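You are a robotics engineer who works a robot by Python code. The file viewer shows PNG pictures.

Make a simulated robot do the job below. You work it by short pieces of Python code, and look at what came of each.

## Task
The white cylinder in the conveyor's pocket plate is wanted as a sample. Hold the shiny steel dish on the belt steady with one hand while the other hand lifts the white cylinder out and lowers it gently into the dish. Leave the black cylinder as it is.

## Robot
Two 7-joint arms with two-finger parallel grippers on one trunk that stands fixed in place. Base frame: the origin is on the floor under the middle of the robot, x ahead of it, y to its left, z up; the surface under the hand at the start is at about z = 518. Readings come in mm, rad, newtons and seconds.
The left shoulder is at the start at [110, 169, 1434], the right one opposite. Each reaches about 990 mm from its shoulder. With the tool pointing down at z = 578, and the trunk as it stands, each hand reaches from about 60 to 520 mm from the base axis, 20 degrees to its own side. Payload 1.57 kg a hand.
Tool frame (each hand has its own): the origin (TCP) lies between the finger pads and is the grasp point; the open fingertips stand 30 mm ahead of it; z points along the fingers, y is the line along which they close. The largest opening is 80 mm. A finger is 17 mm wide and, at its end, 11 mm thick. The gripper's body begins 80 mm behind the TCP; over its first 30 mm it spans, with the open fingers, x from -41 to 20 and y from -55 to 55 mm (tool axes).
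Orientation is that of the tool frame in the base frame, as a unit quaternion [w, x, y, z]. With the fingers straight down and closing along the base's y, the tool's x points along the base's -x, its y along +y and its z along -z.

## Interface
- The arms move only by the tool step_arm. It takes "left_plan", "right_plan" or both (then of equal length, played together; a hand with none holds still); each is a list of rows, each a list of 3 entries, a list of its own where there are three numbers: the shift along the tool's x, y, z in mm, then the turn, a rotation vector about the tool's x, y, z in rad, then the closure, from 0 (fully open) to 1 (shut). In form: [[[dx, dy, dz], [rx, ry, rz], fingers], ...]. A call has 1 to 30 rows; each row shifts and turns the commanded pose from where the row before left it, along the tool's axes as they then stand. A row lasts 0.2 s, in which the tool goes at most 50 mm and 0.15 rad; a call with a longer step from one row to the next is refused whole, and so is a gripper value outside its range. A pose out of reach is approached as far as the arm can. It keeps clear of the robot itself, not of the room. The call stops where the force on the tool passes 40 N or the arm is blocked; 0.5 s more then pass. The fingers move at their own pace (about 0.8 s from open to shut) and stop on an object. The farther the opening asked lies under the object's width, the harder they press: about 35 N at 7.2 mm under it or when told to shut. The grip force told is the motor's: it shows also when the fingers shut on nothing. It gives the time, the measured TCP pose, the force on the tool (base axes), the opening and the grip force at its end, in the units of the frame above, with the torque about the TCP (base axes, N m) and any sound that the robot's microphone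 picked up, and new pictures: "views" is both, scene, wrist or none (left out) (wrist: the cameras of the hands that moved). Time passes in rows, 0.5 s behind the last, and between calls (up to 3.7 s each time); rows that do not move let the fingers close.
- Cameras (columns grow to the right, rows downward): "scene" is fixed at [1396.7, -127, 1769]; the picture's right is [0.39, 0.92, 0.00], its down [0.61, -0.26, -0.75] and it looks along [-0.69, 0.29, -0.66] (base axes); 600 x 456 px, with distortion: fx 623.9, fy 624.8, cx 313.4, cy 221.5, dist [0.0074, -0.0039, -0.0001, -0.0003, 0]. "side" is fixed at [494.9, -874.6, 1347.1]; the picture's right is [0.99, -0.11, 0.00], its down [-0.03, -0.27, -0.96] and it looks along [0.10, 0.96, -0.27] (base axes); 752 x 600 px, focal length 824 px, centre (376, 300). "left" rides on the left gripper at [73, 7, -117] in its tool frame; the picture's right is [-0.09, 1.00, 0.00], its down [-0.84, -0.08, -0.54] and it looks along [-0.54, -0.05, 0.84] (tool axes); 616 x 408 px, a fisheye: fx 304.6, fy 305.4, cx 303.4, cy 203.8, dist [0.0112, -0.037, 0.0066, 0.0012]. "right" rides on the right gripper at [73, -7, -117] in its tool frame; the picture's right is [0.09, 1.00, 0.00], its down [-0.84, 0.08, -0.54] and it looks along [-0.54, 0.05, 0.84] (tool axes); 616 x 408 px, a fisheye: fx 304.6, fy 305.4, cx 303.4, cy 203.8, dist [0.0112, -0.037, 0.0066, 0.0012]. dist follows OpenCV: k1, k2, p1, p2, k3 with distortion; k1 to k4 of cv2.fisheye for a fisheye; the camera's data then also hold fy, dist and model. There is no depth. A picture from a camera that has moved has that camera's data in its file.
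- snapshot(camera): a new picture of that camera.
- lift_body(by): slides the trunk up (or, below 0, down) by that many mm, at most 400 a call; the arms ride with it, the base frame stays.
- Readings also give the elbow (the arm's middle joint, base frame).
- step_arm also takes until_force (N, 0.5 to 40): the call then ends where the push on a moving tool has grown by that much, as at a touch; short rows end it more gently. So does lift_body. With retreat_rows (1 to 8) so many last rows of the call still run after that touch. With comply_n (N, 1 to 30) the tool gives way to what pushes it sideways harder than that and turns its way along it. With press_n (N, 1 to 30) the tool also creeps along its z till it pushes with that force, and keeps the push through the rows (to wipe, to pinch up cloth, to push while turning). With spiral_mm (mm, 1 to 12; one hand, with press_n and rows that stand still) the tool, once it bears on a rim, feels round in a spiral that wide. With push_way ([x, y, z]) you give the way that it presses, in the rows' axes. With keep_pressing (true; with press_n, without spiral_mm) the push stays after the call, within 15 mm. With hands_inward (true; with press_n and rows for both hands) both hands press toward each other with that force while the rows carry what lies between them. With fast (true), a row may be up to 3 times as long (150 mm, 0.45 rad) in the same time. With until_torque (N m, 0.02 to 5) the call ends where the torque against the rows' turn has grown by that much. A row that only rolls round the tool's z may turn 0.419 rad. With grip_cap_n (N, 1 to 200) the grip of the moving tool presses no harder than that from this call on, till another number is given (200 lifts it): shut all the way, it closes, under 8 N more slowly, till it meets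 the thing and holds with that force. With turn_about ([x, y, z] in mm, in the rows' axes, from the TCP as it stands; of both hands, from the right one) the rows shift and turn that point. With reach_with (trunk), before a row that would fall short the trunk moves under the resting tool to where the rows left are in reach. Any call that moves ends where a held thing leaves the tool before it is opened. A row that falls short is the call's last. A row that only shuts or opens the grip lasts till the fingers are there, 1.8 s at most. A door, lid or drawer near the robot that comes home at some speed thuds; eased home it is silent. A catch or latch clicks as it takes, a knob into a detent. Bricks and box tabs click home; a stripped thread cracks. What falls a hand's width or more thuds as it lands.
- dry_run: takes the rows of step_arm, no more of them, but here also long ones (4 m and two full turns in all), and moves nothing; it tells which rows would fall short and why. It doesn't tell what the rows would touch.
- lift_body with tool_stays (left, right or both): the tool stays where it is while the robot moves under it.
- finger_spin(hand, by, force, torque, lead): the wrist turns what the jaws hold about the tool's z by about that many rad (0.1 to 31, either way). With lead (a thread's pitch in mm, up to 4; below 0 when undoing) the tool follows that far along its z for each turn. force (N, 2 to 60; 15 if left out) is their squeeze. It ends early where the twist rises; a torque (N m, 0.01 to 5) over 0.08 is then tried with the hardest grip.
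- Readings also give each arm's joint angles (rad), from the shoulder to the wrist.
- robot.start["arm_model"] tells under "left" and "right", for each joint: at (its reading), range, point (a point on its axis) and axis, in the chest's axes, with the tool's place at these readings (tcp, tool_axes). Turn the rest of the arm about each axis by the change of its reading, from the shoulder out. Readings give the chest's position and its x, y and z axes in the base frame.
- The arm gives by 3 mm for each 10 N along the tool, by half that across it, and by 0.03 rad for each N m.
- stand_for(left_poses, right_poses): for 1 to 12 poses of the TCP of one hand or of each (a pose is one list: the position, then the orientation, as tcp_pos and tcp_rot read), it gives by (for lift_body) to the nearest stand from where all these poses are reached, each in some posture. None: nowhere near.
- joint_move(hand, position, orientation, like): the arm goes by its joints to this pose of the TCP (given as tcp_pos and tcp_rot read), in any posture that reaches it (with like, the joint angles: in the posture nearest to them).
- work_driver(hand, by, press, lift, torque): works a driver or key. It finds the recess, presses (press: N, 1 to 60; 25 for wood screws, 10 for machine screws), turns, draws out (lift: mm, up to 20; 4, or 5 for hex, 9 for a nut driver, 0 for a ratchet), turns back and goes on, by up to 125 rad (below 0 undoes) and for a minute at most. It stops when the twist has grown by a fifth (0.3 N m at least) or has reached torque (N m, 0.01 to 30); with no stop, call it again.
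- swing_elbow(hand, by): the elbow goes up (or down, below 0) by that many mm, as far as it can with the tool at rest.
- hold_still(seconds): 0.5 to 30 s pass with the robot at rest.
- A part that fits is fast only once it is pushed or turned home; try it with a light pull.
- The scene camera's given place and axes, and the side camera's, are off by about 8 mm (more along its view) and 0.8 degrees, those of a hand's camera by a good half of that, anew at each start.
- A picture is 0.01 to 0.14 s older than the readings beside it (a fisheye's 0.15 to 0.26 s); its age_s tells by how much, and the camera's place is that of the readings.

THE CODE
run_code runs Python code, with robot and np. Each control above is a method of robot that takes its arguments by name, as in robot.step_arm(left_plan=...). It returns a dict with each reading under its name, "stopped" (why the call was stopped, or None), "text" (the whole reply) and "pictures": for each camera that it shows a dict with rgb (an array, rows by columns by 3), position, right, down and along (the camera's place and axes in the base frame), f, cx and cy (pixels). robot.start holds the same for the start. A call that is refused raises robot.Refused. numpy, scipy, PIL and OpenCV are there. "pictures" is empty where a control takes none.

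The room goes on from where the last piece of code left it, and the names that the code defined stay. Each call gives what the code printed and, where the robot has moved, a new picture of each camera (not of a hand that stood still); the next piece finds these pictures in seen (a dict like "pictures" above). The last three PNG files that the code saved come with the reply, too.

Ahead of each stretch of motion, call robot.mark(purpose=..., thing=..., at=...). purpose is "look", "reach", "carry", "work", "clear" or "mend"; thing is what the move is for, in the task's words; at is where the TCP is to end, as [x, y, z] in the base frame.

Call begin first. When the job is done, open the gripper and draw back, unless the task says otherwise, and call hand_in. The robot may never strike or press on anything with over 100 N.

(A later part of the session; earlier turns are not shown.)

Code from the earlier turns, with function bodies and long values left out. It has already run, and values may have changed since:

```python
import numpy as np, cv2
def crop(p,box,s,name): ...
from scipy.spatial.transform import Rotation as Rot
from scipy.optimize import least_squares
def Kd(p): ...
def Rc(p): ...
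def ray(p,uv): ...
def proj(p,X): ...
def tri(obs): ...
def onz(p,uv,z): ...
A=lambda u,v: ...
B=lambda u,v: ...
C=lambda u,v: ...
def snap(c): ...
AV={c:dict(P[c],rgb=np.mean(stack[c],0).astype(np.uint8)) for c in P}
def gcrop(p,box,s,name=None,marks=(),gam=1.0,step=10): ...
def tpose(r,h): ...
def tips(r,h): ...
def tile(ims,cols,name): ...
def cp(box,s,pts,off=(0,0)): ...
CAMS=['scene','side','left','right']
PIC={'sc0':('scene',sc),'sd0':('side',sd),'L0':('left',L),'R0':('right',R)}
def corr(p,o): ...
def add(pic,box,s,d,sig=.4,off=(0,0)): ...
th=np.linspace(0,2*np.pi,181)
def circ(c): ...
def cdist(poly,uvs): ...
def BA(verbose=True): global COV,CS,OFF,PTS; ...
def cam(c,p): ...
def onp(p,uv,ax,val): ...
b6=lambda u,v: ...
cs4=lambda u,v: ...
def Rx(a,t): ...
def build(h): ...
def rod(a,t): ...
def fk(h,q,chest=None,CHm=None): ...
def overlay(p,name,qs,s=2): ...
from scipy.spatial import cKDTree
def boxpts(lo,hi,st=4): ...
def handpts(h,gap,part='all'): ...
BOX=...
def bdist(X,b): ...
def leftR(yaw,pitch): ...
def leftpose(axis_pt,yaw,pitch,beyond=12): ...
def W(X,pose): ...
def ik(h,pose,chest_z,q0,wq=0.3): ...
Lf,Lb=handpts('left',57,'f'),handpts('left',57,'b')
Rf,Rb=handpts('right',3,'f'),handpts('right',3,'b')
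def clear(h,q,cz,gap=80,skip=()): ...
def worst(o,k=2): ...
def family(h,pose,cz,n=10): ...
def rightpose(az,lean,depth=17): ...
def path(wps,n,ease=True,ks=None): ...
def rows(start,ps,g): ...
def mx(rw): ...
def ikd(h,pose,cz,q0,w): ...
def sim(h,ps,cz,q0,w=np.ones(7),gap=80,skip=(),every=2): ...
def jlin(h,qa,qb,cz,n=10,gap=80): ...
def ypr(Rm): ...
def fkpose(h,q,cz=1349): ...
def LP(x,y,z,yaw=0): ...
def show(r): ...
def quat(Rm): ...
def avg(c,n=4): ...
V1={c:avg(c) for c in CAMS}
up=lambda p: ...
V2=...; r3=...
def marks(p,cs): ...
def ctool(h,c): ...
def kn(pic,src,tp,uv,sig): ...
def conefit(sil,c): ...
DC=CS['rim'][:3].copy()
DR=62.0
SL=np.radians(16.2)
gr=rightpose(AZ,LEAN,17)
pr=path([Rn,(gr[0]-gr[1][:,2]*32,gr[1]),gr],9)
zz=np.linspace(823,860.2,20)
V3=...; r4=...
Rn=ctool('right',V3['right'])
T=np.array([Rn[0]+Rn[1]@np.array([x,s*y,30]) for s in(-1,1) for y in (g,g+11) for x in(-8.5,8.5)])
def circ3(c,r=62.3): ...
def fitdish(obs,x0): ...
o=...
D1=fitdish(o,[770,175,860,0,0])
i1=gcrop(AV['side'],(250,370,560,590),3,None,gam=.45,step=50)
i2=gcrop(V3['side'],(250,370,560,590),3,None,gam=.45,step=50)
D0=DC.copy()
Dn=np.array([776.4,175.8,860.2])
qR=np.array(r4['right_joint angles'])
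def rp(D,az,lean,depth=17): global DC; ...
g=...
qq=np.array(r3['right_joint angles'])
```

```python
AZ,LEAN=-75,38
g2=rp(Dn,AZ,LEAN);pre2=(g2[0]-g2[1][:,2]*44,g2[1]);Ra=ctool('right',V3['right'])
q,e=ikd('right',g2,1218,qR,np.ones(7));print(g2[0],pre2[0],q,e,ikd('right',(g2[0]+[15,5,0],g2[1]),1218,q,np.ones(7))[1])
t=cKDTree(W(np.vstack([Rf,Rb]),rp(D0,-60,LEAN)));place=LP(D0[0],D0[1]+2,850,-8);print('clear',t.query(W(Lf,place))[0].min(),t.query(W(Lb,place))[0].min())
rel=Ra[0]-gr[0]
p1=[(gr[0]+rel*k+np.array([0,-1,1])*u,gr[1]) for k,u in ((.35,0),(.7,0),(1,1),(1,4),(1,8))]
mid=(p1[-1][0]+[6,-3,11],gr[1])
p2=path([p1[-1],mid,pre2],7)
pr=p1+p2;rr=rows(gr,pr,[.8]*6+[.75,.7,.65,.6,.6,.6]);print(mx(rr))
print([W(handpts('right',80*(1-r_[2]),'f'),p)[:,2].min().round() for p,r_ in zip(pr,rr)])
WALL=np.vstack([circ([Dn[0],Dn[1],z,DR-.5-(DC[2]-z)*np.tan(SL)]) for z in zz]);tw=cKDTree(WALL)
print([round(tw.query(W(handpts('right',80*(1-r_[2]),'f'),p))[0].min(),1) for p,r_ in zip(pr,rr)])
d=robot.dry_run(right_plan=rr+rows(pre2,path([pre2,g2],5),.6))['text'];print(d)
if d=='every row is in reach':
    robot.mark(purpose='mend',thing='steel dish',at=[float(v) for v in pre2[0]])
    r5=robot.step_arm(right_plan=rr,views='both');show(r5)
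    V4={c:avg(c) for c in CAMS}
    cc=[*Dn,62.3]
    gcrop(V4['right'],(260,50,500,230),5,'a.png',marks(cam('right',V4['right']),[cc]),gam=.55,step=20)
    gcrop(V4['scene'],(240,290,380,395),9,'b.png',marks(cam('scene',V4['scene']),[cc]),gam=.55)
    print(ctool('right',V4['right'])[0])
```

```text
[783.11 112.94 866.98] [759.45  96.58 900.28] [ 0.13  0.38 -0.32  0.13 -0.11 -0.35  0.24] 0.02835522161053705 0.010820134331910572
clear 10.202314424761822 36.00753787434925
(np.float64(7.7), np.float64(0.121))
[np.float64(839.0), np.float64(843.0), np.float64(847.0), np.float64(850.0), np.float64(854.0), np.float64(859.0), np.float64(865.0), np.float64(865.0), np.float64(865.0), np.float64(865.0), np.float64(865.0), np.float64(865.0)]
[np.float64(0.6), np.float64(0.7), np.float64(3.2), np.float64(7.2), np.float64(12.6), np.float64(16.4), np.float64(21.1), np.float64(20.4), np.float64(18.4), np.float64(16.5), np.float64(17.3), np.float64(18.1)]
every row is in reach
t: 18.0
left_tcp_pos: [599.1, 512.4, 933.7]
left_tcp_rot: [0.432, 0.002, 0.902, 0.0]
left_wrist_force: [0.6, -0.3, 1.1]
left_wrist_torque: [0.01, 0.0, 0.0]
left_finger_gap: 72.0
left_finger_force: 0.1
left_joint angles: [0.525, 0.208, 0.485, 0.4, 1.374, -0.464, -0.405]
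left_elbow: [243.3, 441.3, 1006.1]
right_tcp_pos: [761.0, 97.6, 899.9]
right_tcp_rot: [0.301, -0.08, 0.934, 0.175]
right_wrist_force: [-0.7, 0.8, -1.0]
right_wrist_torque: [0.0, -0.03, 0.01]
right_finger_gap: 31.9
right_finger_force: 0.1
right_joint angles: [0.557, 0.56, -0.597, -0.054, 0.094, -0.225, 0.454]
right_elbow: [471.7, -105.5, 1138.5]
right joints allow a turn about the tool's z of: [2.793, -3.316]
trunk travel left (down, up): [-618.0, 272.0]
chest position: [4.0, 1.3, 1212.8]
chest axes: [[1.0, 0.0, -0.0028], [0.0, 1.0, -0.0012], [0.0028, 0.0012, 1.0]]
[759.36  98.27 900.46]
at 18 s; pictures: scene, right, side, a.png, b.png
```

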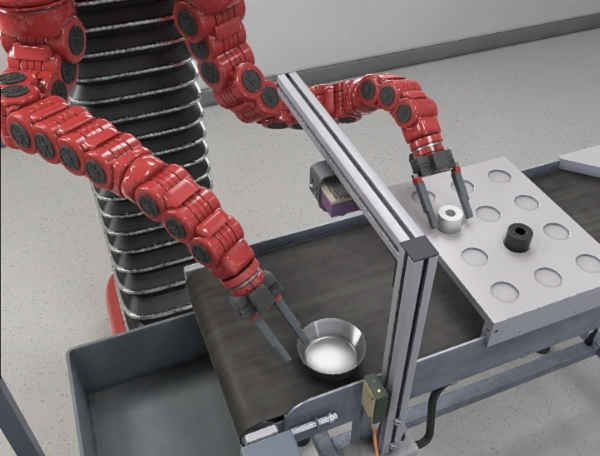

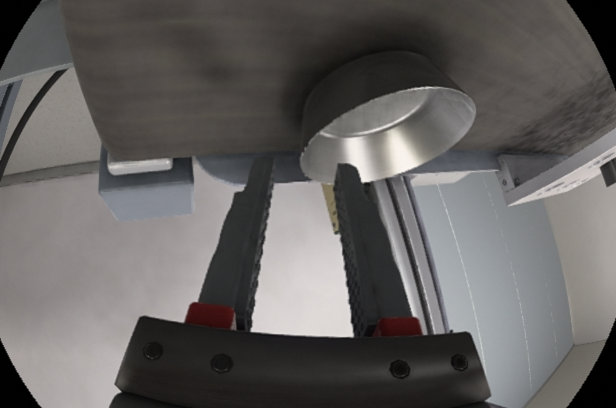

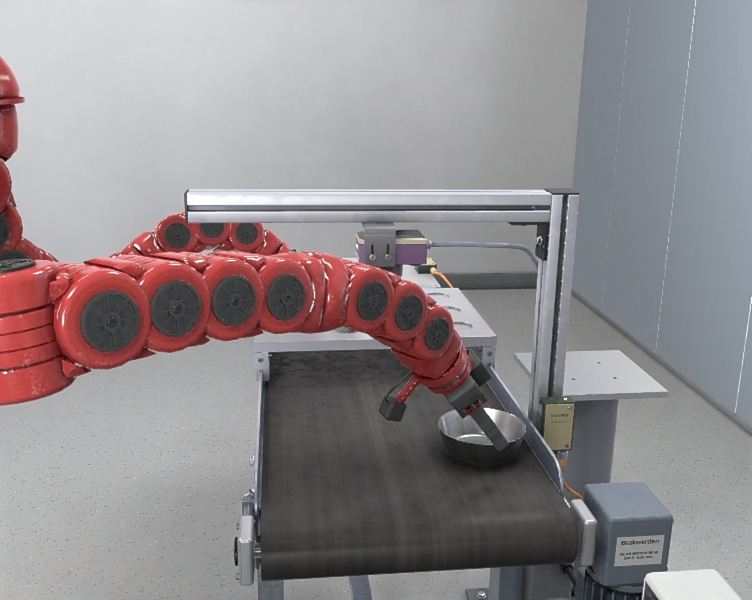

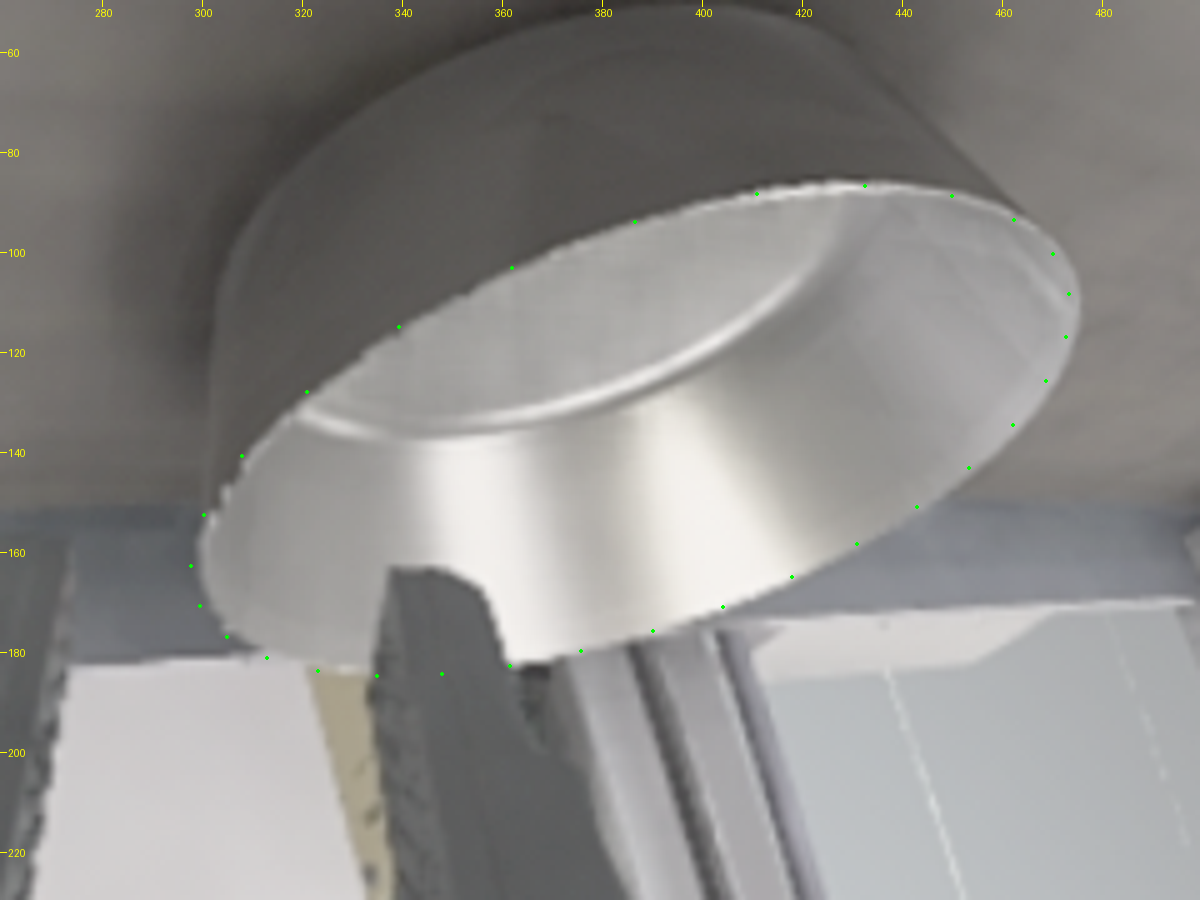

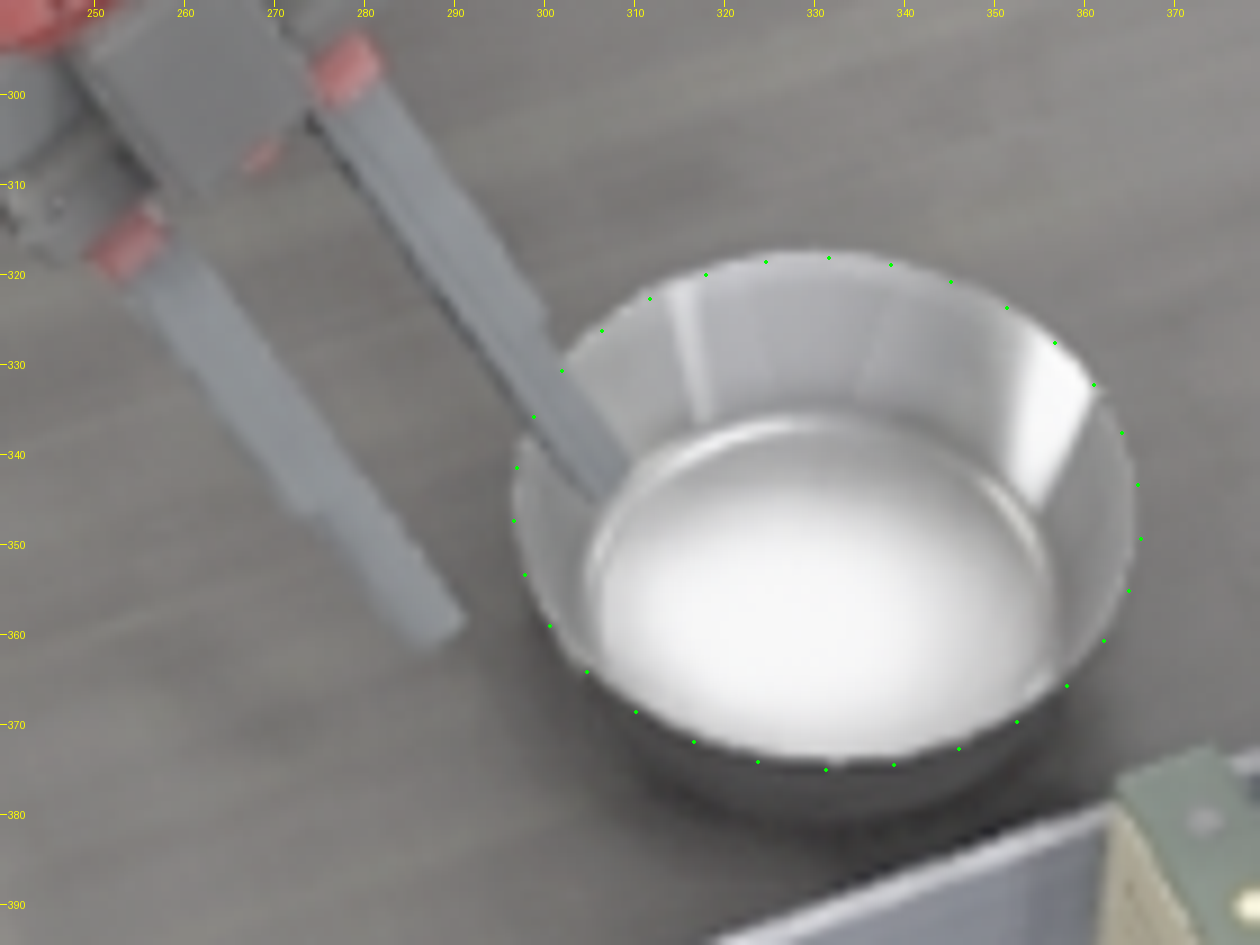

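```python
def fitflat(obs,x0):
    def f(x): return np.concatenate([cdist(proj(p,circ([*x,62.3])),uvs) for p,uvs in obs])
    s=least_squares(f,x0,loss='soft_l1');print('flat dish',s.x,'rms',s.fun.std().round(2));return s.x
uv=cp((260,50),5,[(198,560),(222,490),(300,398),(400,327),(510,269),(640,220),(760,190),(850,180),(950,191),(1025,218),(1068,258),(1081,305),(1060,375),(1000,443),(920,508),(800,578),(660,635),(530,664),(350,674),(260,655),(215,618)])
o=[(cam('right',V4['right']),uv)]
Dn=fitflat(o,Dn);fitdish(o,[*Dn,0,0])
sil=cp((260,50),5,[(870,62),(920,113),(970,166),(214,330),(210,400),(206,480)]);PIC['R4']=('right',V4['right']);print(conefit([('R4',sil)],Dn))
Rn=ctool('right',V4['right']);g2=rp(Dn,AZ,LEAN)
pr=path([Rn,(g2[0]-g2[1][:,2]*25,g2[1]),g2],10);rr=rows(Rn,pr,[.6]*8+[.65,.7]);print(g2[0],mx(rr))
WALL=np.vstack([circ([Dn[0],Dn[1],z,DR-.5-(DC[2]-z)*np.tan(SL)]) for z in zz]);tw=cKDTree(WALL)
print([round(tw.query(W(handpts('right',80*(1-r_[2]),'f'),p))[0].min(),1) for p,r_ in zip(pr,rr)],W(handpts('right',32,'f'),g2)[:,2].min())
d=robot.dry_run(right_plan=rr)['text'];print(d)
if d=='every row is in reach':
    robot.mark(purpose='reach',thing='steel dish',at=[float(v) for v in g2[0]])
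    r6=robot.step_arm(right_plan=rr,until_force=4,views='both');show(r6)
    V5={c:avg(c) for c in CAMS}
    gcrop(V5['right'],(260,50,540,250),5,'a.png',marks(cam('right',V5['right']),[[*Dn,62.3]]),gam=.55,step=20)
    gcrop(V5['scene'],(240,290,380,395),9,'b.png',marks(cam('scene',V5['scene']),[[*Dn,62.3]]),gam=.55)
    print(ctool('right',V5['right'])[0])
```

```text
flat dish [774.77 175.75 860.93] rms 0.33
dish [774.98 175.95 860.85] tilt deg [ 0.1  -0.11] rms 0.31
(np.float64(61.14992700456858), np.float64(14.085784698524781), array([ 0.4,  0.1, -0.2, -0.4, -0.1,  0.2]))
[781.49 112.89 867.71] (np.float64(6.4), np.float64(0.002))
[np.float64(18.6), np.float64(17.3), np.float64(15.7), np.float64(14.9), np.float64(14.6), np.float64(14.5), np.float64(14.5), np.float64(14.6), np.float64(12.8), np.float64(10.8)] 832.454587604419
every row is in reach
t: 21.8
left_tcp_pos: [599.1, 512.2, 933.7]
left_tcp_rot: [0.432, 0.002, 0.902, 0.0]
left_wrist_force: [0.3, -0.1, 0.3]
left_wrist_torque: [0.0, -0.01, -0.01]
left_finger_gap: 72.0
left_finger_force: 0.1
left_joint angles: [0.525, 0.208, 0.485, 0.4, 1.374, -0.464, -0.405]
left_elbow: [243.3, 441.3, 1006.1]
right_tcp_pos: [782.0, 111.8, 866.9]
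right_tcp_rot: [0.303, -0.074, 0.934, 0.173]
right_wrist_force: [0.1, 0.1, 0.1]
right_wrist_torque: [0.0, 0.01, -0.04]
right_finger_gap: 24.1
right_finger_force: 0.0
right_joint angles: [0.325, 0.52, -0.447, -0.052, 0.021, -0.213, 0.398]
right_elbow: [492.9, -84.1, 1112.3]
right joints allow a turn about the tool's z of: [3.491, -3.316]
trunk travel left (down, up): [-612.0, 278.0]
chest position: [4.0, 1.3, 1212.8]
chest axes: [[1.0, 0.0, -0.0028], [0.0, 1.0, -0.0011], [0.0028, 0.0011, 1.0]]
[782.92 111.94 867.67]
at 22 s; pictures: scene, right, side, a.png, b.png
```

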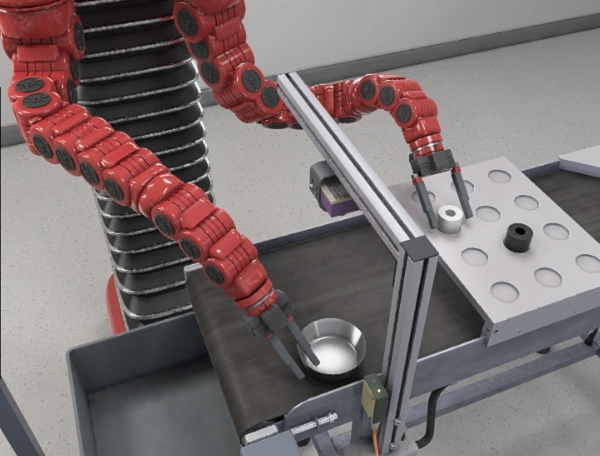

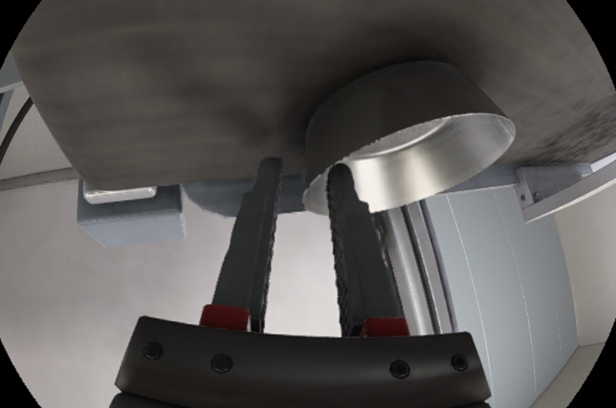

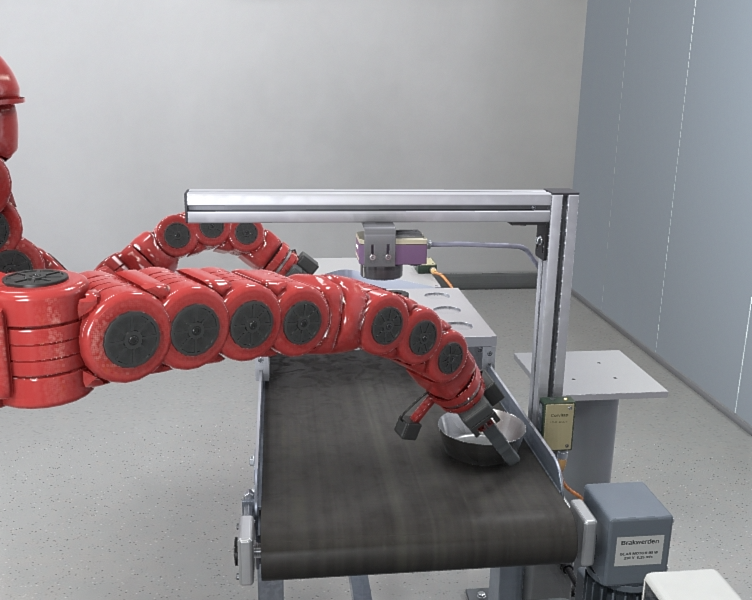

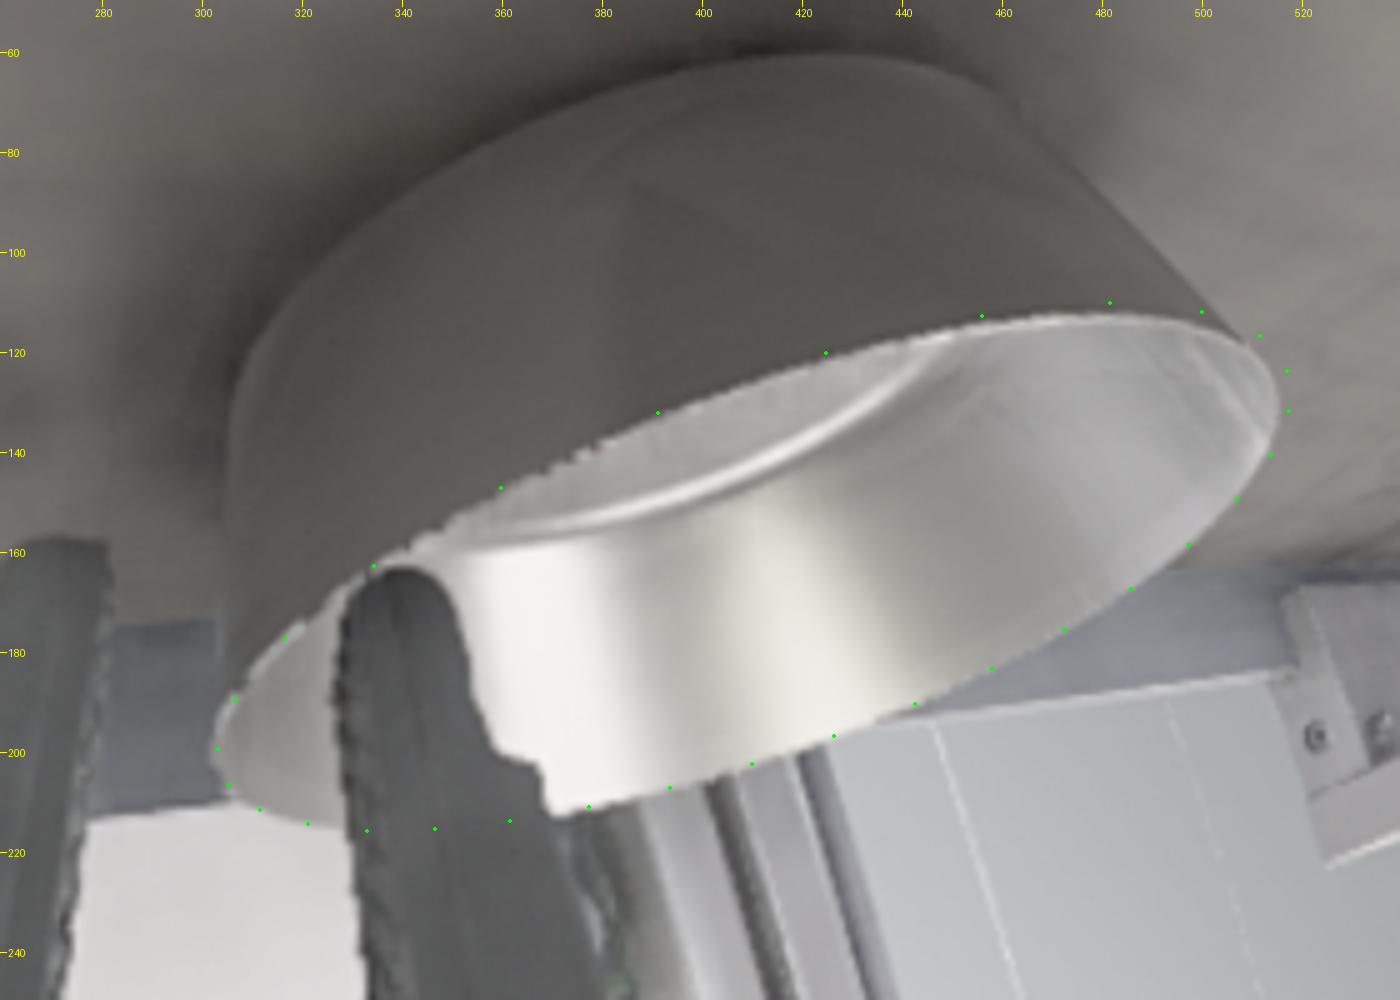

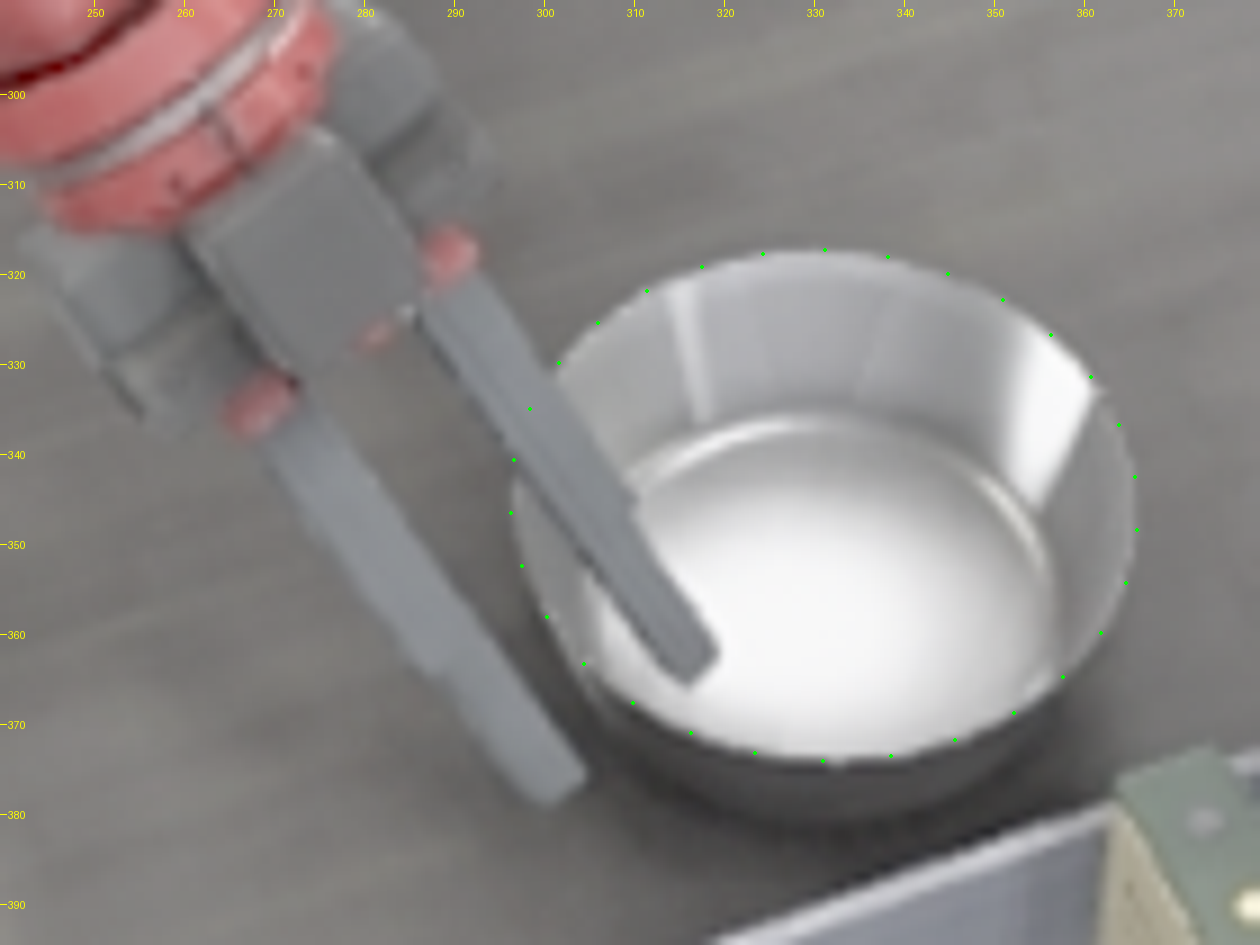

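```python
Z=[0.,0.,0.]
robot.mark(purpose='reach',thing='steel dish',at=[float(v) for v in g2[0]])
r7=robot.step_arm(right_plan=[[Z,Z,c] for c in (.8,.88,.94,1.)],grip_cap_n=18,views='both');show(r7)
V6={c:avg(c) for c in CAMS}
gcrop(V6['right'],(260,50,540,250),5,'a.png',marks(cam('right',V6['right']),[[*Dn,62.3]]),gam=.55,step=20)
gcrop(V6['scene'],(240,290,380,395),9,'b.png',marks(cam('scene',V6['scene']),[[*Dn,62.3]]),gam=.55)
gcrop(V6['left'],(0,130,130,230),10,'c.png',marks(cam('left',V6['left']),[[*Dn,62.3]]),gam=.55)
print(ctool('right',V6['right'])[0])
```

```text
t: 24.4
left_tcp_pos: [599.2, 512.3, 933.6]
left_tcp_rot: [0.432, 0.002, 0.902, 0.0]
left_wrist_force: [0.1, -0.1, 0.3]
left_mean force: [-0.03, 0.15, 0.02]
left_wrist_torque: [-0.02, -0.02, 0.01]
left_finger_gap: 72.0
left_finger_force: 0.1
left_joint angles: [0.525, 0.208, 0.485, 0.4, 1.374, -0.464, -0.405]
left_elbow: [243.3, 441.3, 1006.1]
right_tcp_pos: [781.7, 112.3, 866.4]
right_tcp_rot: [0.304, -0.074, 0.935, 0.17]
right_wrist_force: [-0.5, -0.2, 0.2]
right_mean force: [-0.17, 0.24, 0.39]
right_wrist_torque: [-0.08, -0.04, -0.03]
right_finger_gap: 5.2
right_finger_force: 16.0
right_joint angles: [0.319, 0.524, -0.447, -0.056, 0.017, -0.211, 0.403]
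right_elbow: [485.8, -80.8, 1113.4]
right joints allow a turn about the tool's z of: [3.491, -3.316]
trunk travel left (down, up): [-612.0, 278.0]
chest position: [4.2, 1.4, 1212.8]
chest axes: [[1.0, 0.0, -0.003], [0.0, 1.0, -0.0012], [0.003, 0.0012, 1.0]]
[783.42 110.88 867.21]
at 24 s; pictures: scene, right, side, a.png, b.png, c.png
```

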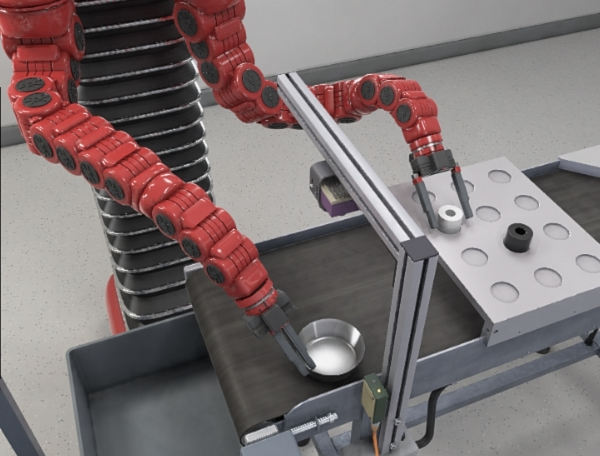

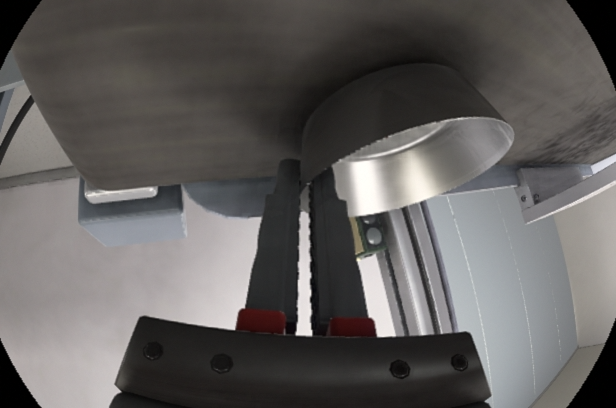

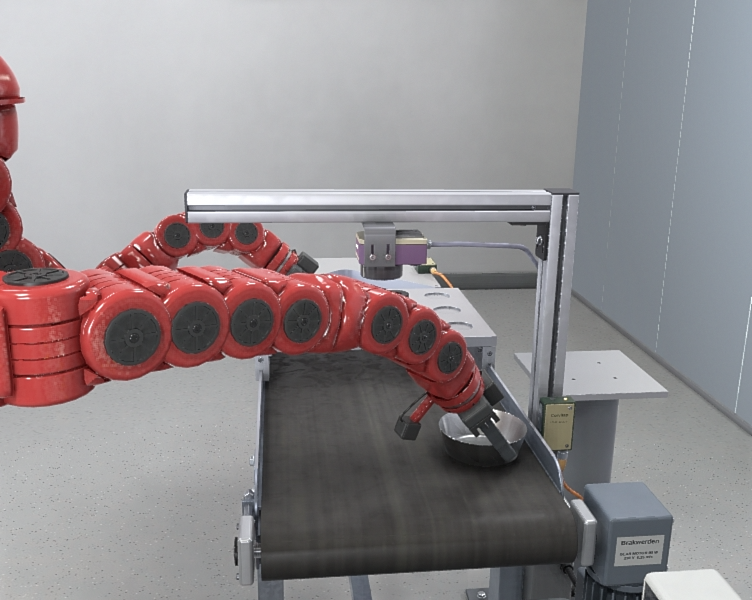

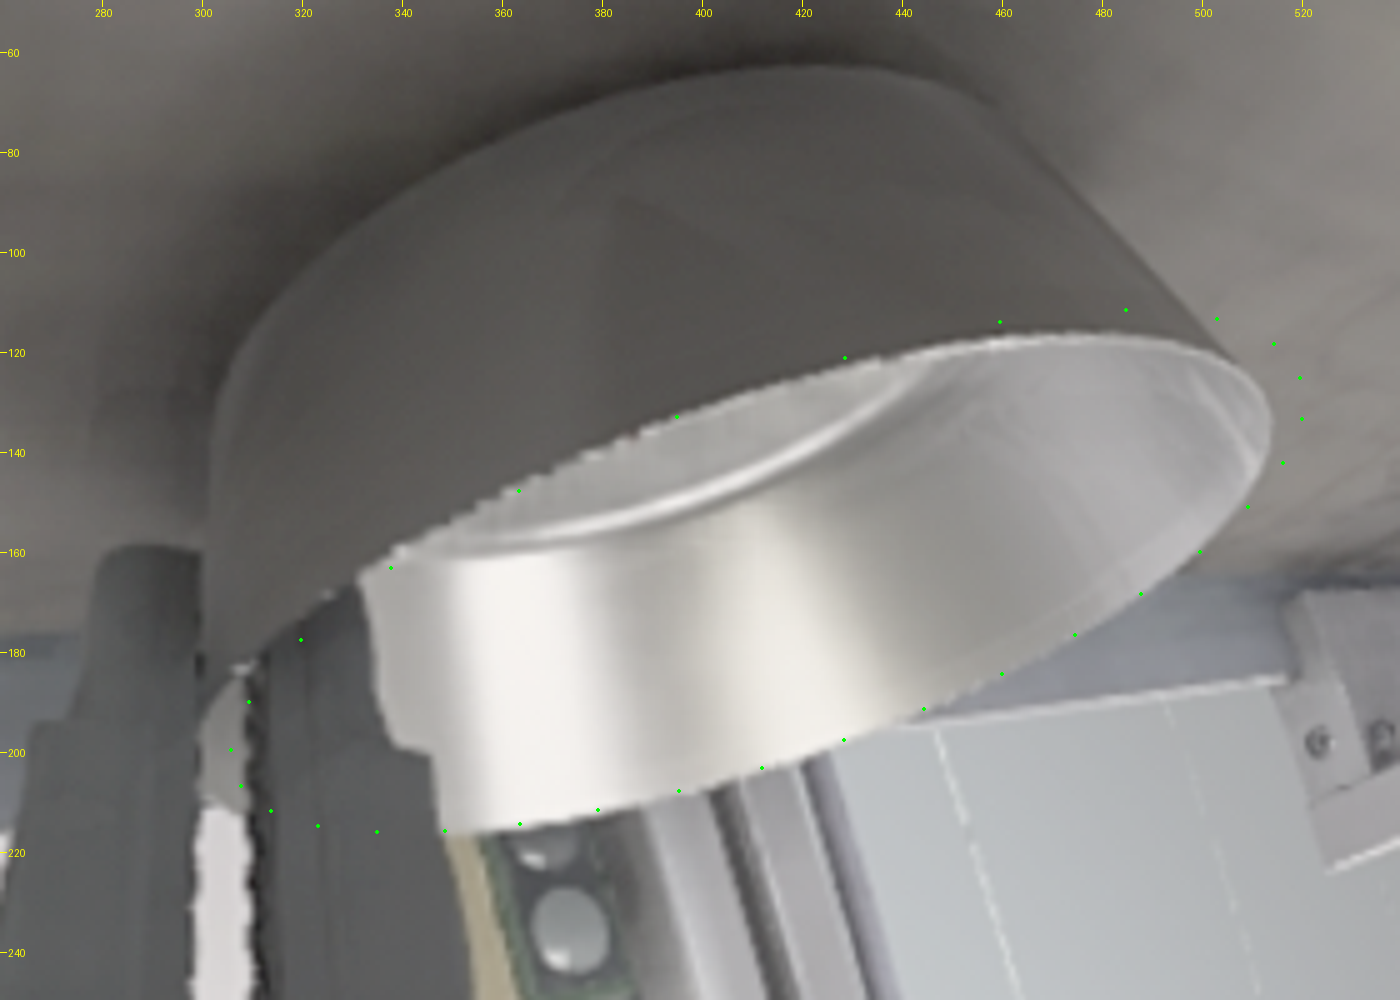

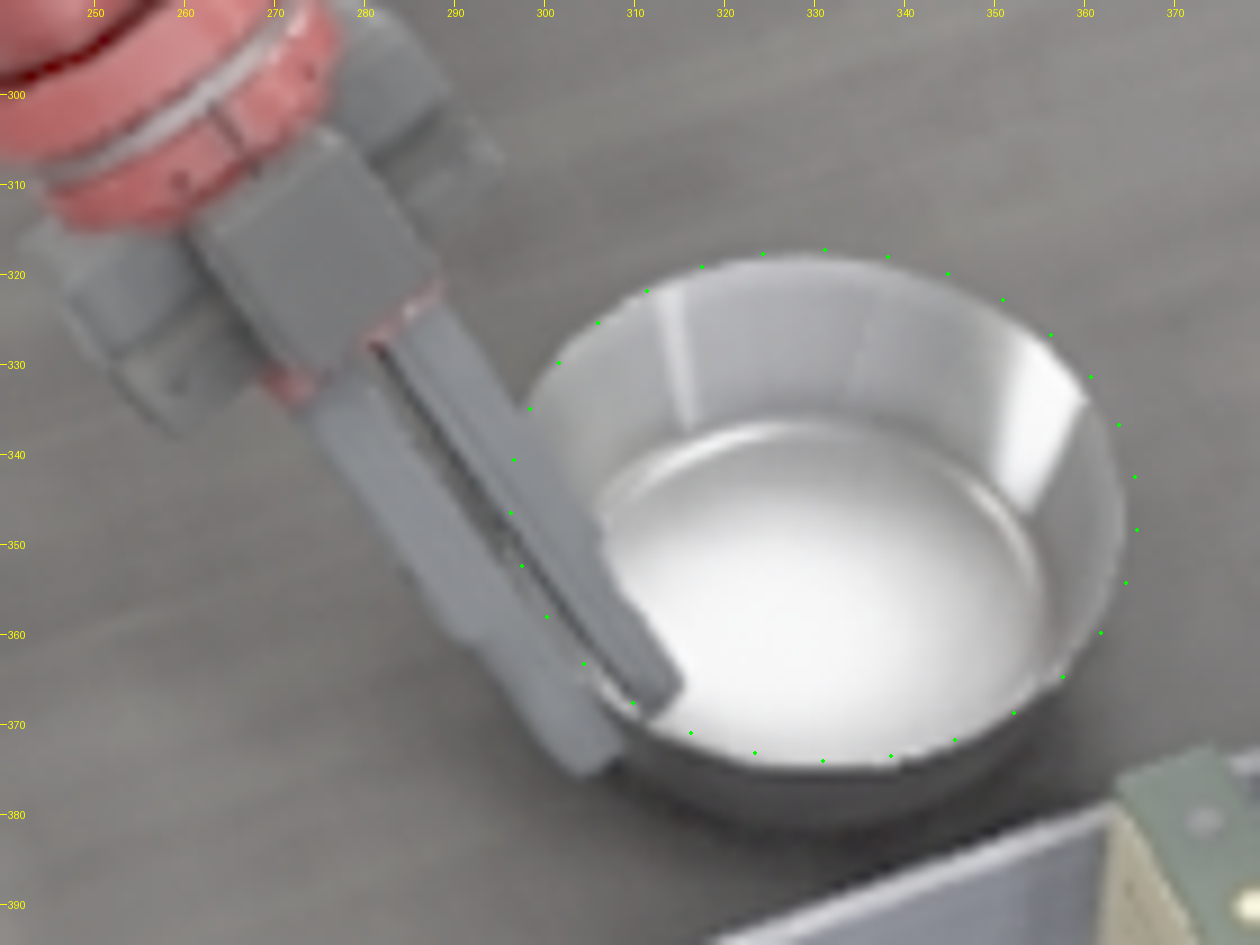

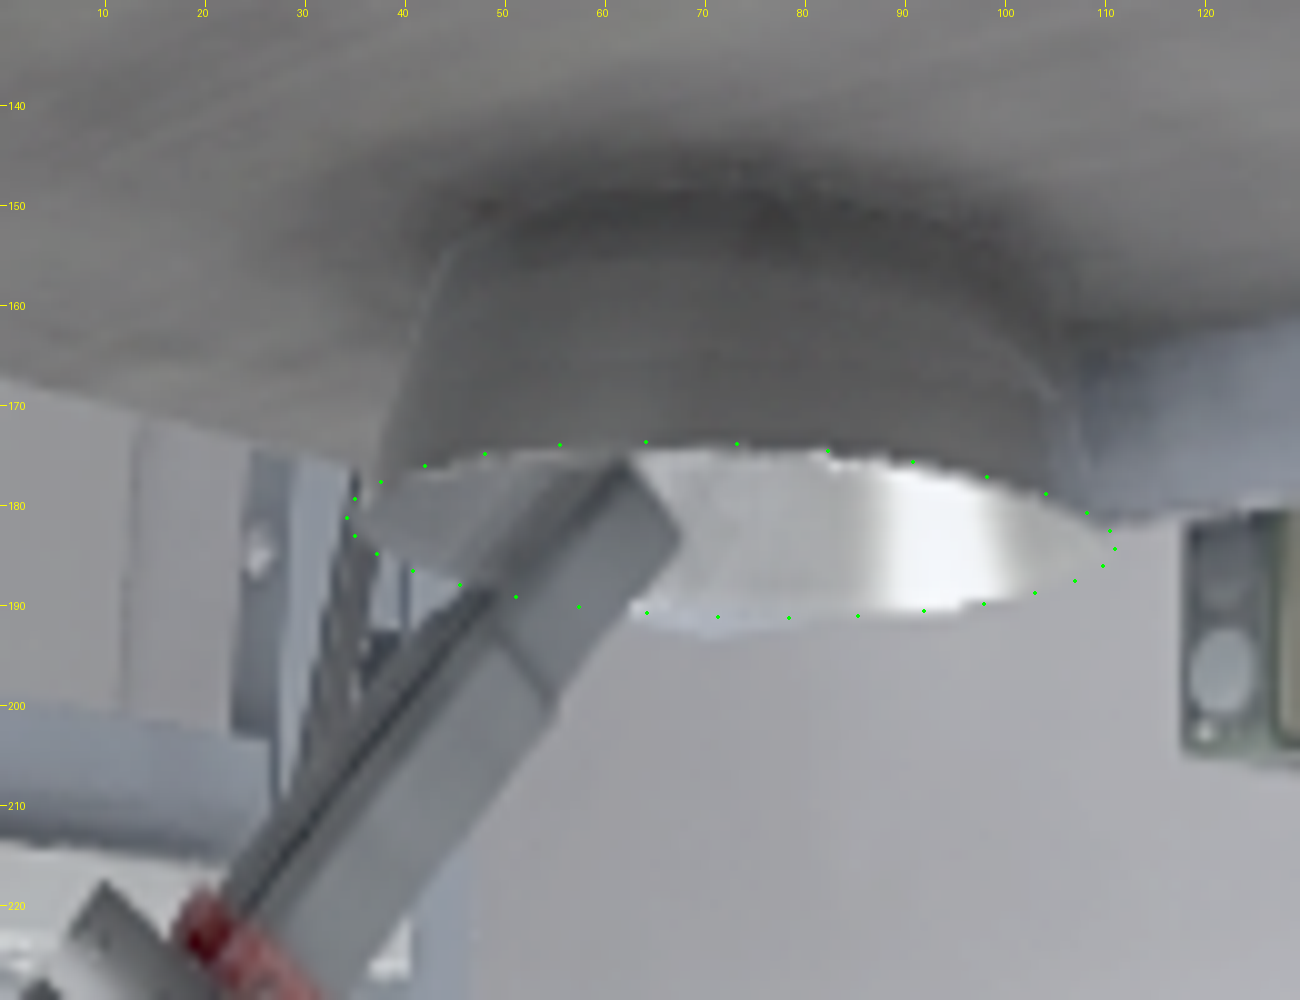

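```python
uv=cp((260,50),5,[(330,592),(400,545),(520,484),(680,416),(850,363),(1000,338),(1100,333),(1200,345),(1255,378),(1272,425),(1250,490),(1190,560),(1080,632),(940,697),(800,755),(640,806),(470,834),(202,730)])
o=[(cam('right',V6['right']),uv)]
Dh=fitflat(o,Dn);fitdish(o,[*Dh,0,0])
def bedges(b,n=12):
    lo,hi=np.array(b[0],float),np.array(b[1],float);out=[]
    for ax in range(3):
        o_=[i for i in range(3) if i!=ax]
        for a in (lo,hi):
            for c in (lo,hi):
                for t in np.linspace(0,1,n):
                    p=np.zeros(3);p[ax]=lo[ax]+t*(hi[ax]-lo[ax]);p[o_[0]]=a[o_[0]];p[o_[1]]=c[o_[1]];out.append(p)
    return np.array(out)
E=np.vstack([bedges(BOX['gcam']),bedges(BOX['lens'])])
tile([gcrop(V1['left'],(0,150,130,260),6,None,proj(cam('left',V1['left']),E)),gcrop(V2['left'],(10,275,140,385),6,None,proj(cam('left',V2['left']),E)),gcrop(V1['right'],(485,150,615,290),6,None,proj(cam('right',V1['right']),E)),gcrop(AV['side'],(335,200,465,310),6,None,proj(cam('side',AV['side']),E))],2,'a.png')
def handpts(h,gap,part='all'):
    g=gap/2;F=[];Bd=[]
    for s in(-1,1):
        for lo,hi in [((-8.5,g,-5),(8.5,g+11,30)),((-9,g,-30),(9,g+15.5,-5)),((-9,g,-68),(9,g+19,-30)),((-11,g,-90),(11,g+20,-68))]:
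            X=boxpts(lo,hi,2.5);X[:,1]*=s;F.append(X)
    Bd.append(boxpts((-20,-47,-125),(20,47,-80),6));Bd.append(boxpts((-41,-16,-122),(-20,16,-82),6))
    cy=7 if h=='left' else -7
    Bd.append(boxpts((60,cy-20,-148),(100,cy+20,-107),6));Bd.append(boxpts((30,-10,-160),(80,10,-125),6))
    for z in np.arange(-215,-119,8): Bd.append(np.stack([38*np.cos(th[::5]),38*np.sin(th[::5]),z+0*th[::5]],1))
    return np.vstack(F if part=='f' else Bd if part=='b' else F+Bd)
Lf,Lb=handpts('left',56,'f'),handpts('left',56,'b');RH=handpts('right',5.2)
Rn=ctool('right',V6['right'])
def moved(pose,D,Dt,ang):
    Q=Rx([0,0,1],np.radians(ang));return Dt+Q@(pose[0]-D),Q@pose[1]
def wall(D): return cKDTree(np.vstack([circ([D[0],D[1],z+D[2]-860.2,DR-1-(860.2-z)*np.tan(SL)]) for z in zz]))
Dt=np.array([758,166.,Dh[2]]);tw=wall(Dt)
for ang in (0,8,15):
    hp=moved(Rn,Dh,Dt,ang);t=cKDTree(W(RH,hp));print(ang,robot.dry_run(right_plan=rows(Rn,path([Rn,hp],5),1))['text'])
    for yaw in (0,-8,-16):
        best=[]
        for dx in (-6,-3,0,3,6):
            for dy in (0,2,4,6):
                pl_=LP(Dt[0]+dx,Dt[1]+dy,850.5,yaw);X=W(Lf,pl_);best.append((round(min(t.query(X)[0].min(),tw.query(X)[0].min()),1),dx,dy,round(t.query(W(Lb,pl_))[0].min())))
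        print('  ',yaw,sorted(best)[-2:])
```

```text
flat dish [777.59 172.06 861.35] rms 0.73
dish [778.09 173.22 860.86] tilt deg [0.61 0.4 ] rms 0.42
0 every row is in reach
   0 [(np.float64(4.8), 6, 6, 6), (np.float64(5.0), 3, 6, 7)]
   -8 [(np.float64(4.4), 3, 6, 16), (np.float64(4.6), 6, 6, 16)]
   -16 [(np.float64(5.4), -3, 2, 25), (np.float64(5.8), -3, 0, 24)]
8 every row is in reach
   0 [(np.float64(4.6), -6, 0, 15), (np.float64(4.7), 3, 6, 15)]
   -8 [(np.float64(5.2), -3, 2, 25), (np.float64(6.0), -3, 0, 24)]
   -16 [(np.float64(6.3), 3, 2, 33), (np.float64(7.7), 0, 0, 33)]
15 every row is in reach
   0 [(np.float64(5.0), -3, 2, 24), (np.float64(5.7), -3, 0, 23)]
   -8 [(np.float64(6.3), 0, 2, 33), (np.float64(7.7), 0, 0, 32)]
   -16 [(np.float64(7.7), 0, 0, 43), (np.float64(8.6), 3, 0, 41)]
at 24 s; pictures: scene, side, a.png
```

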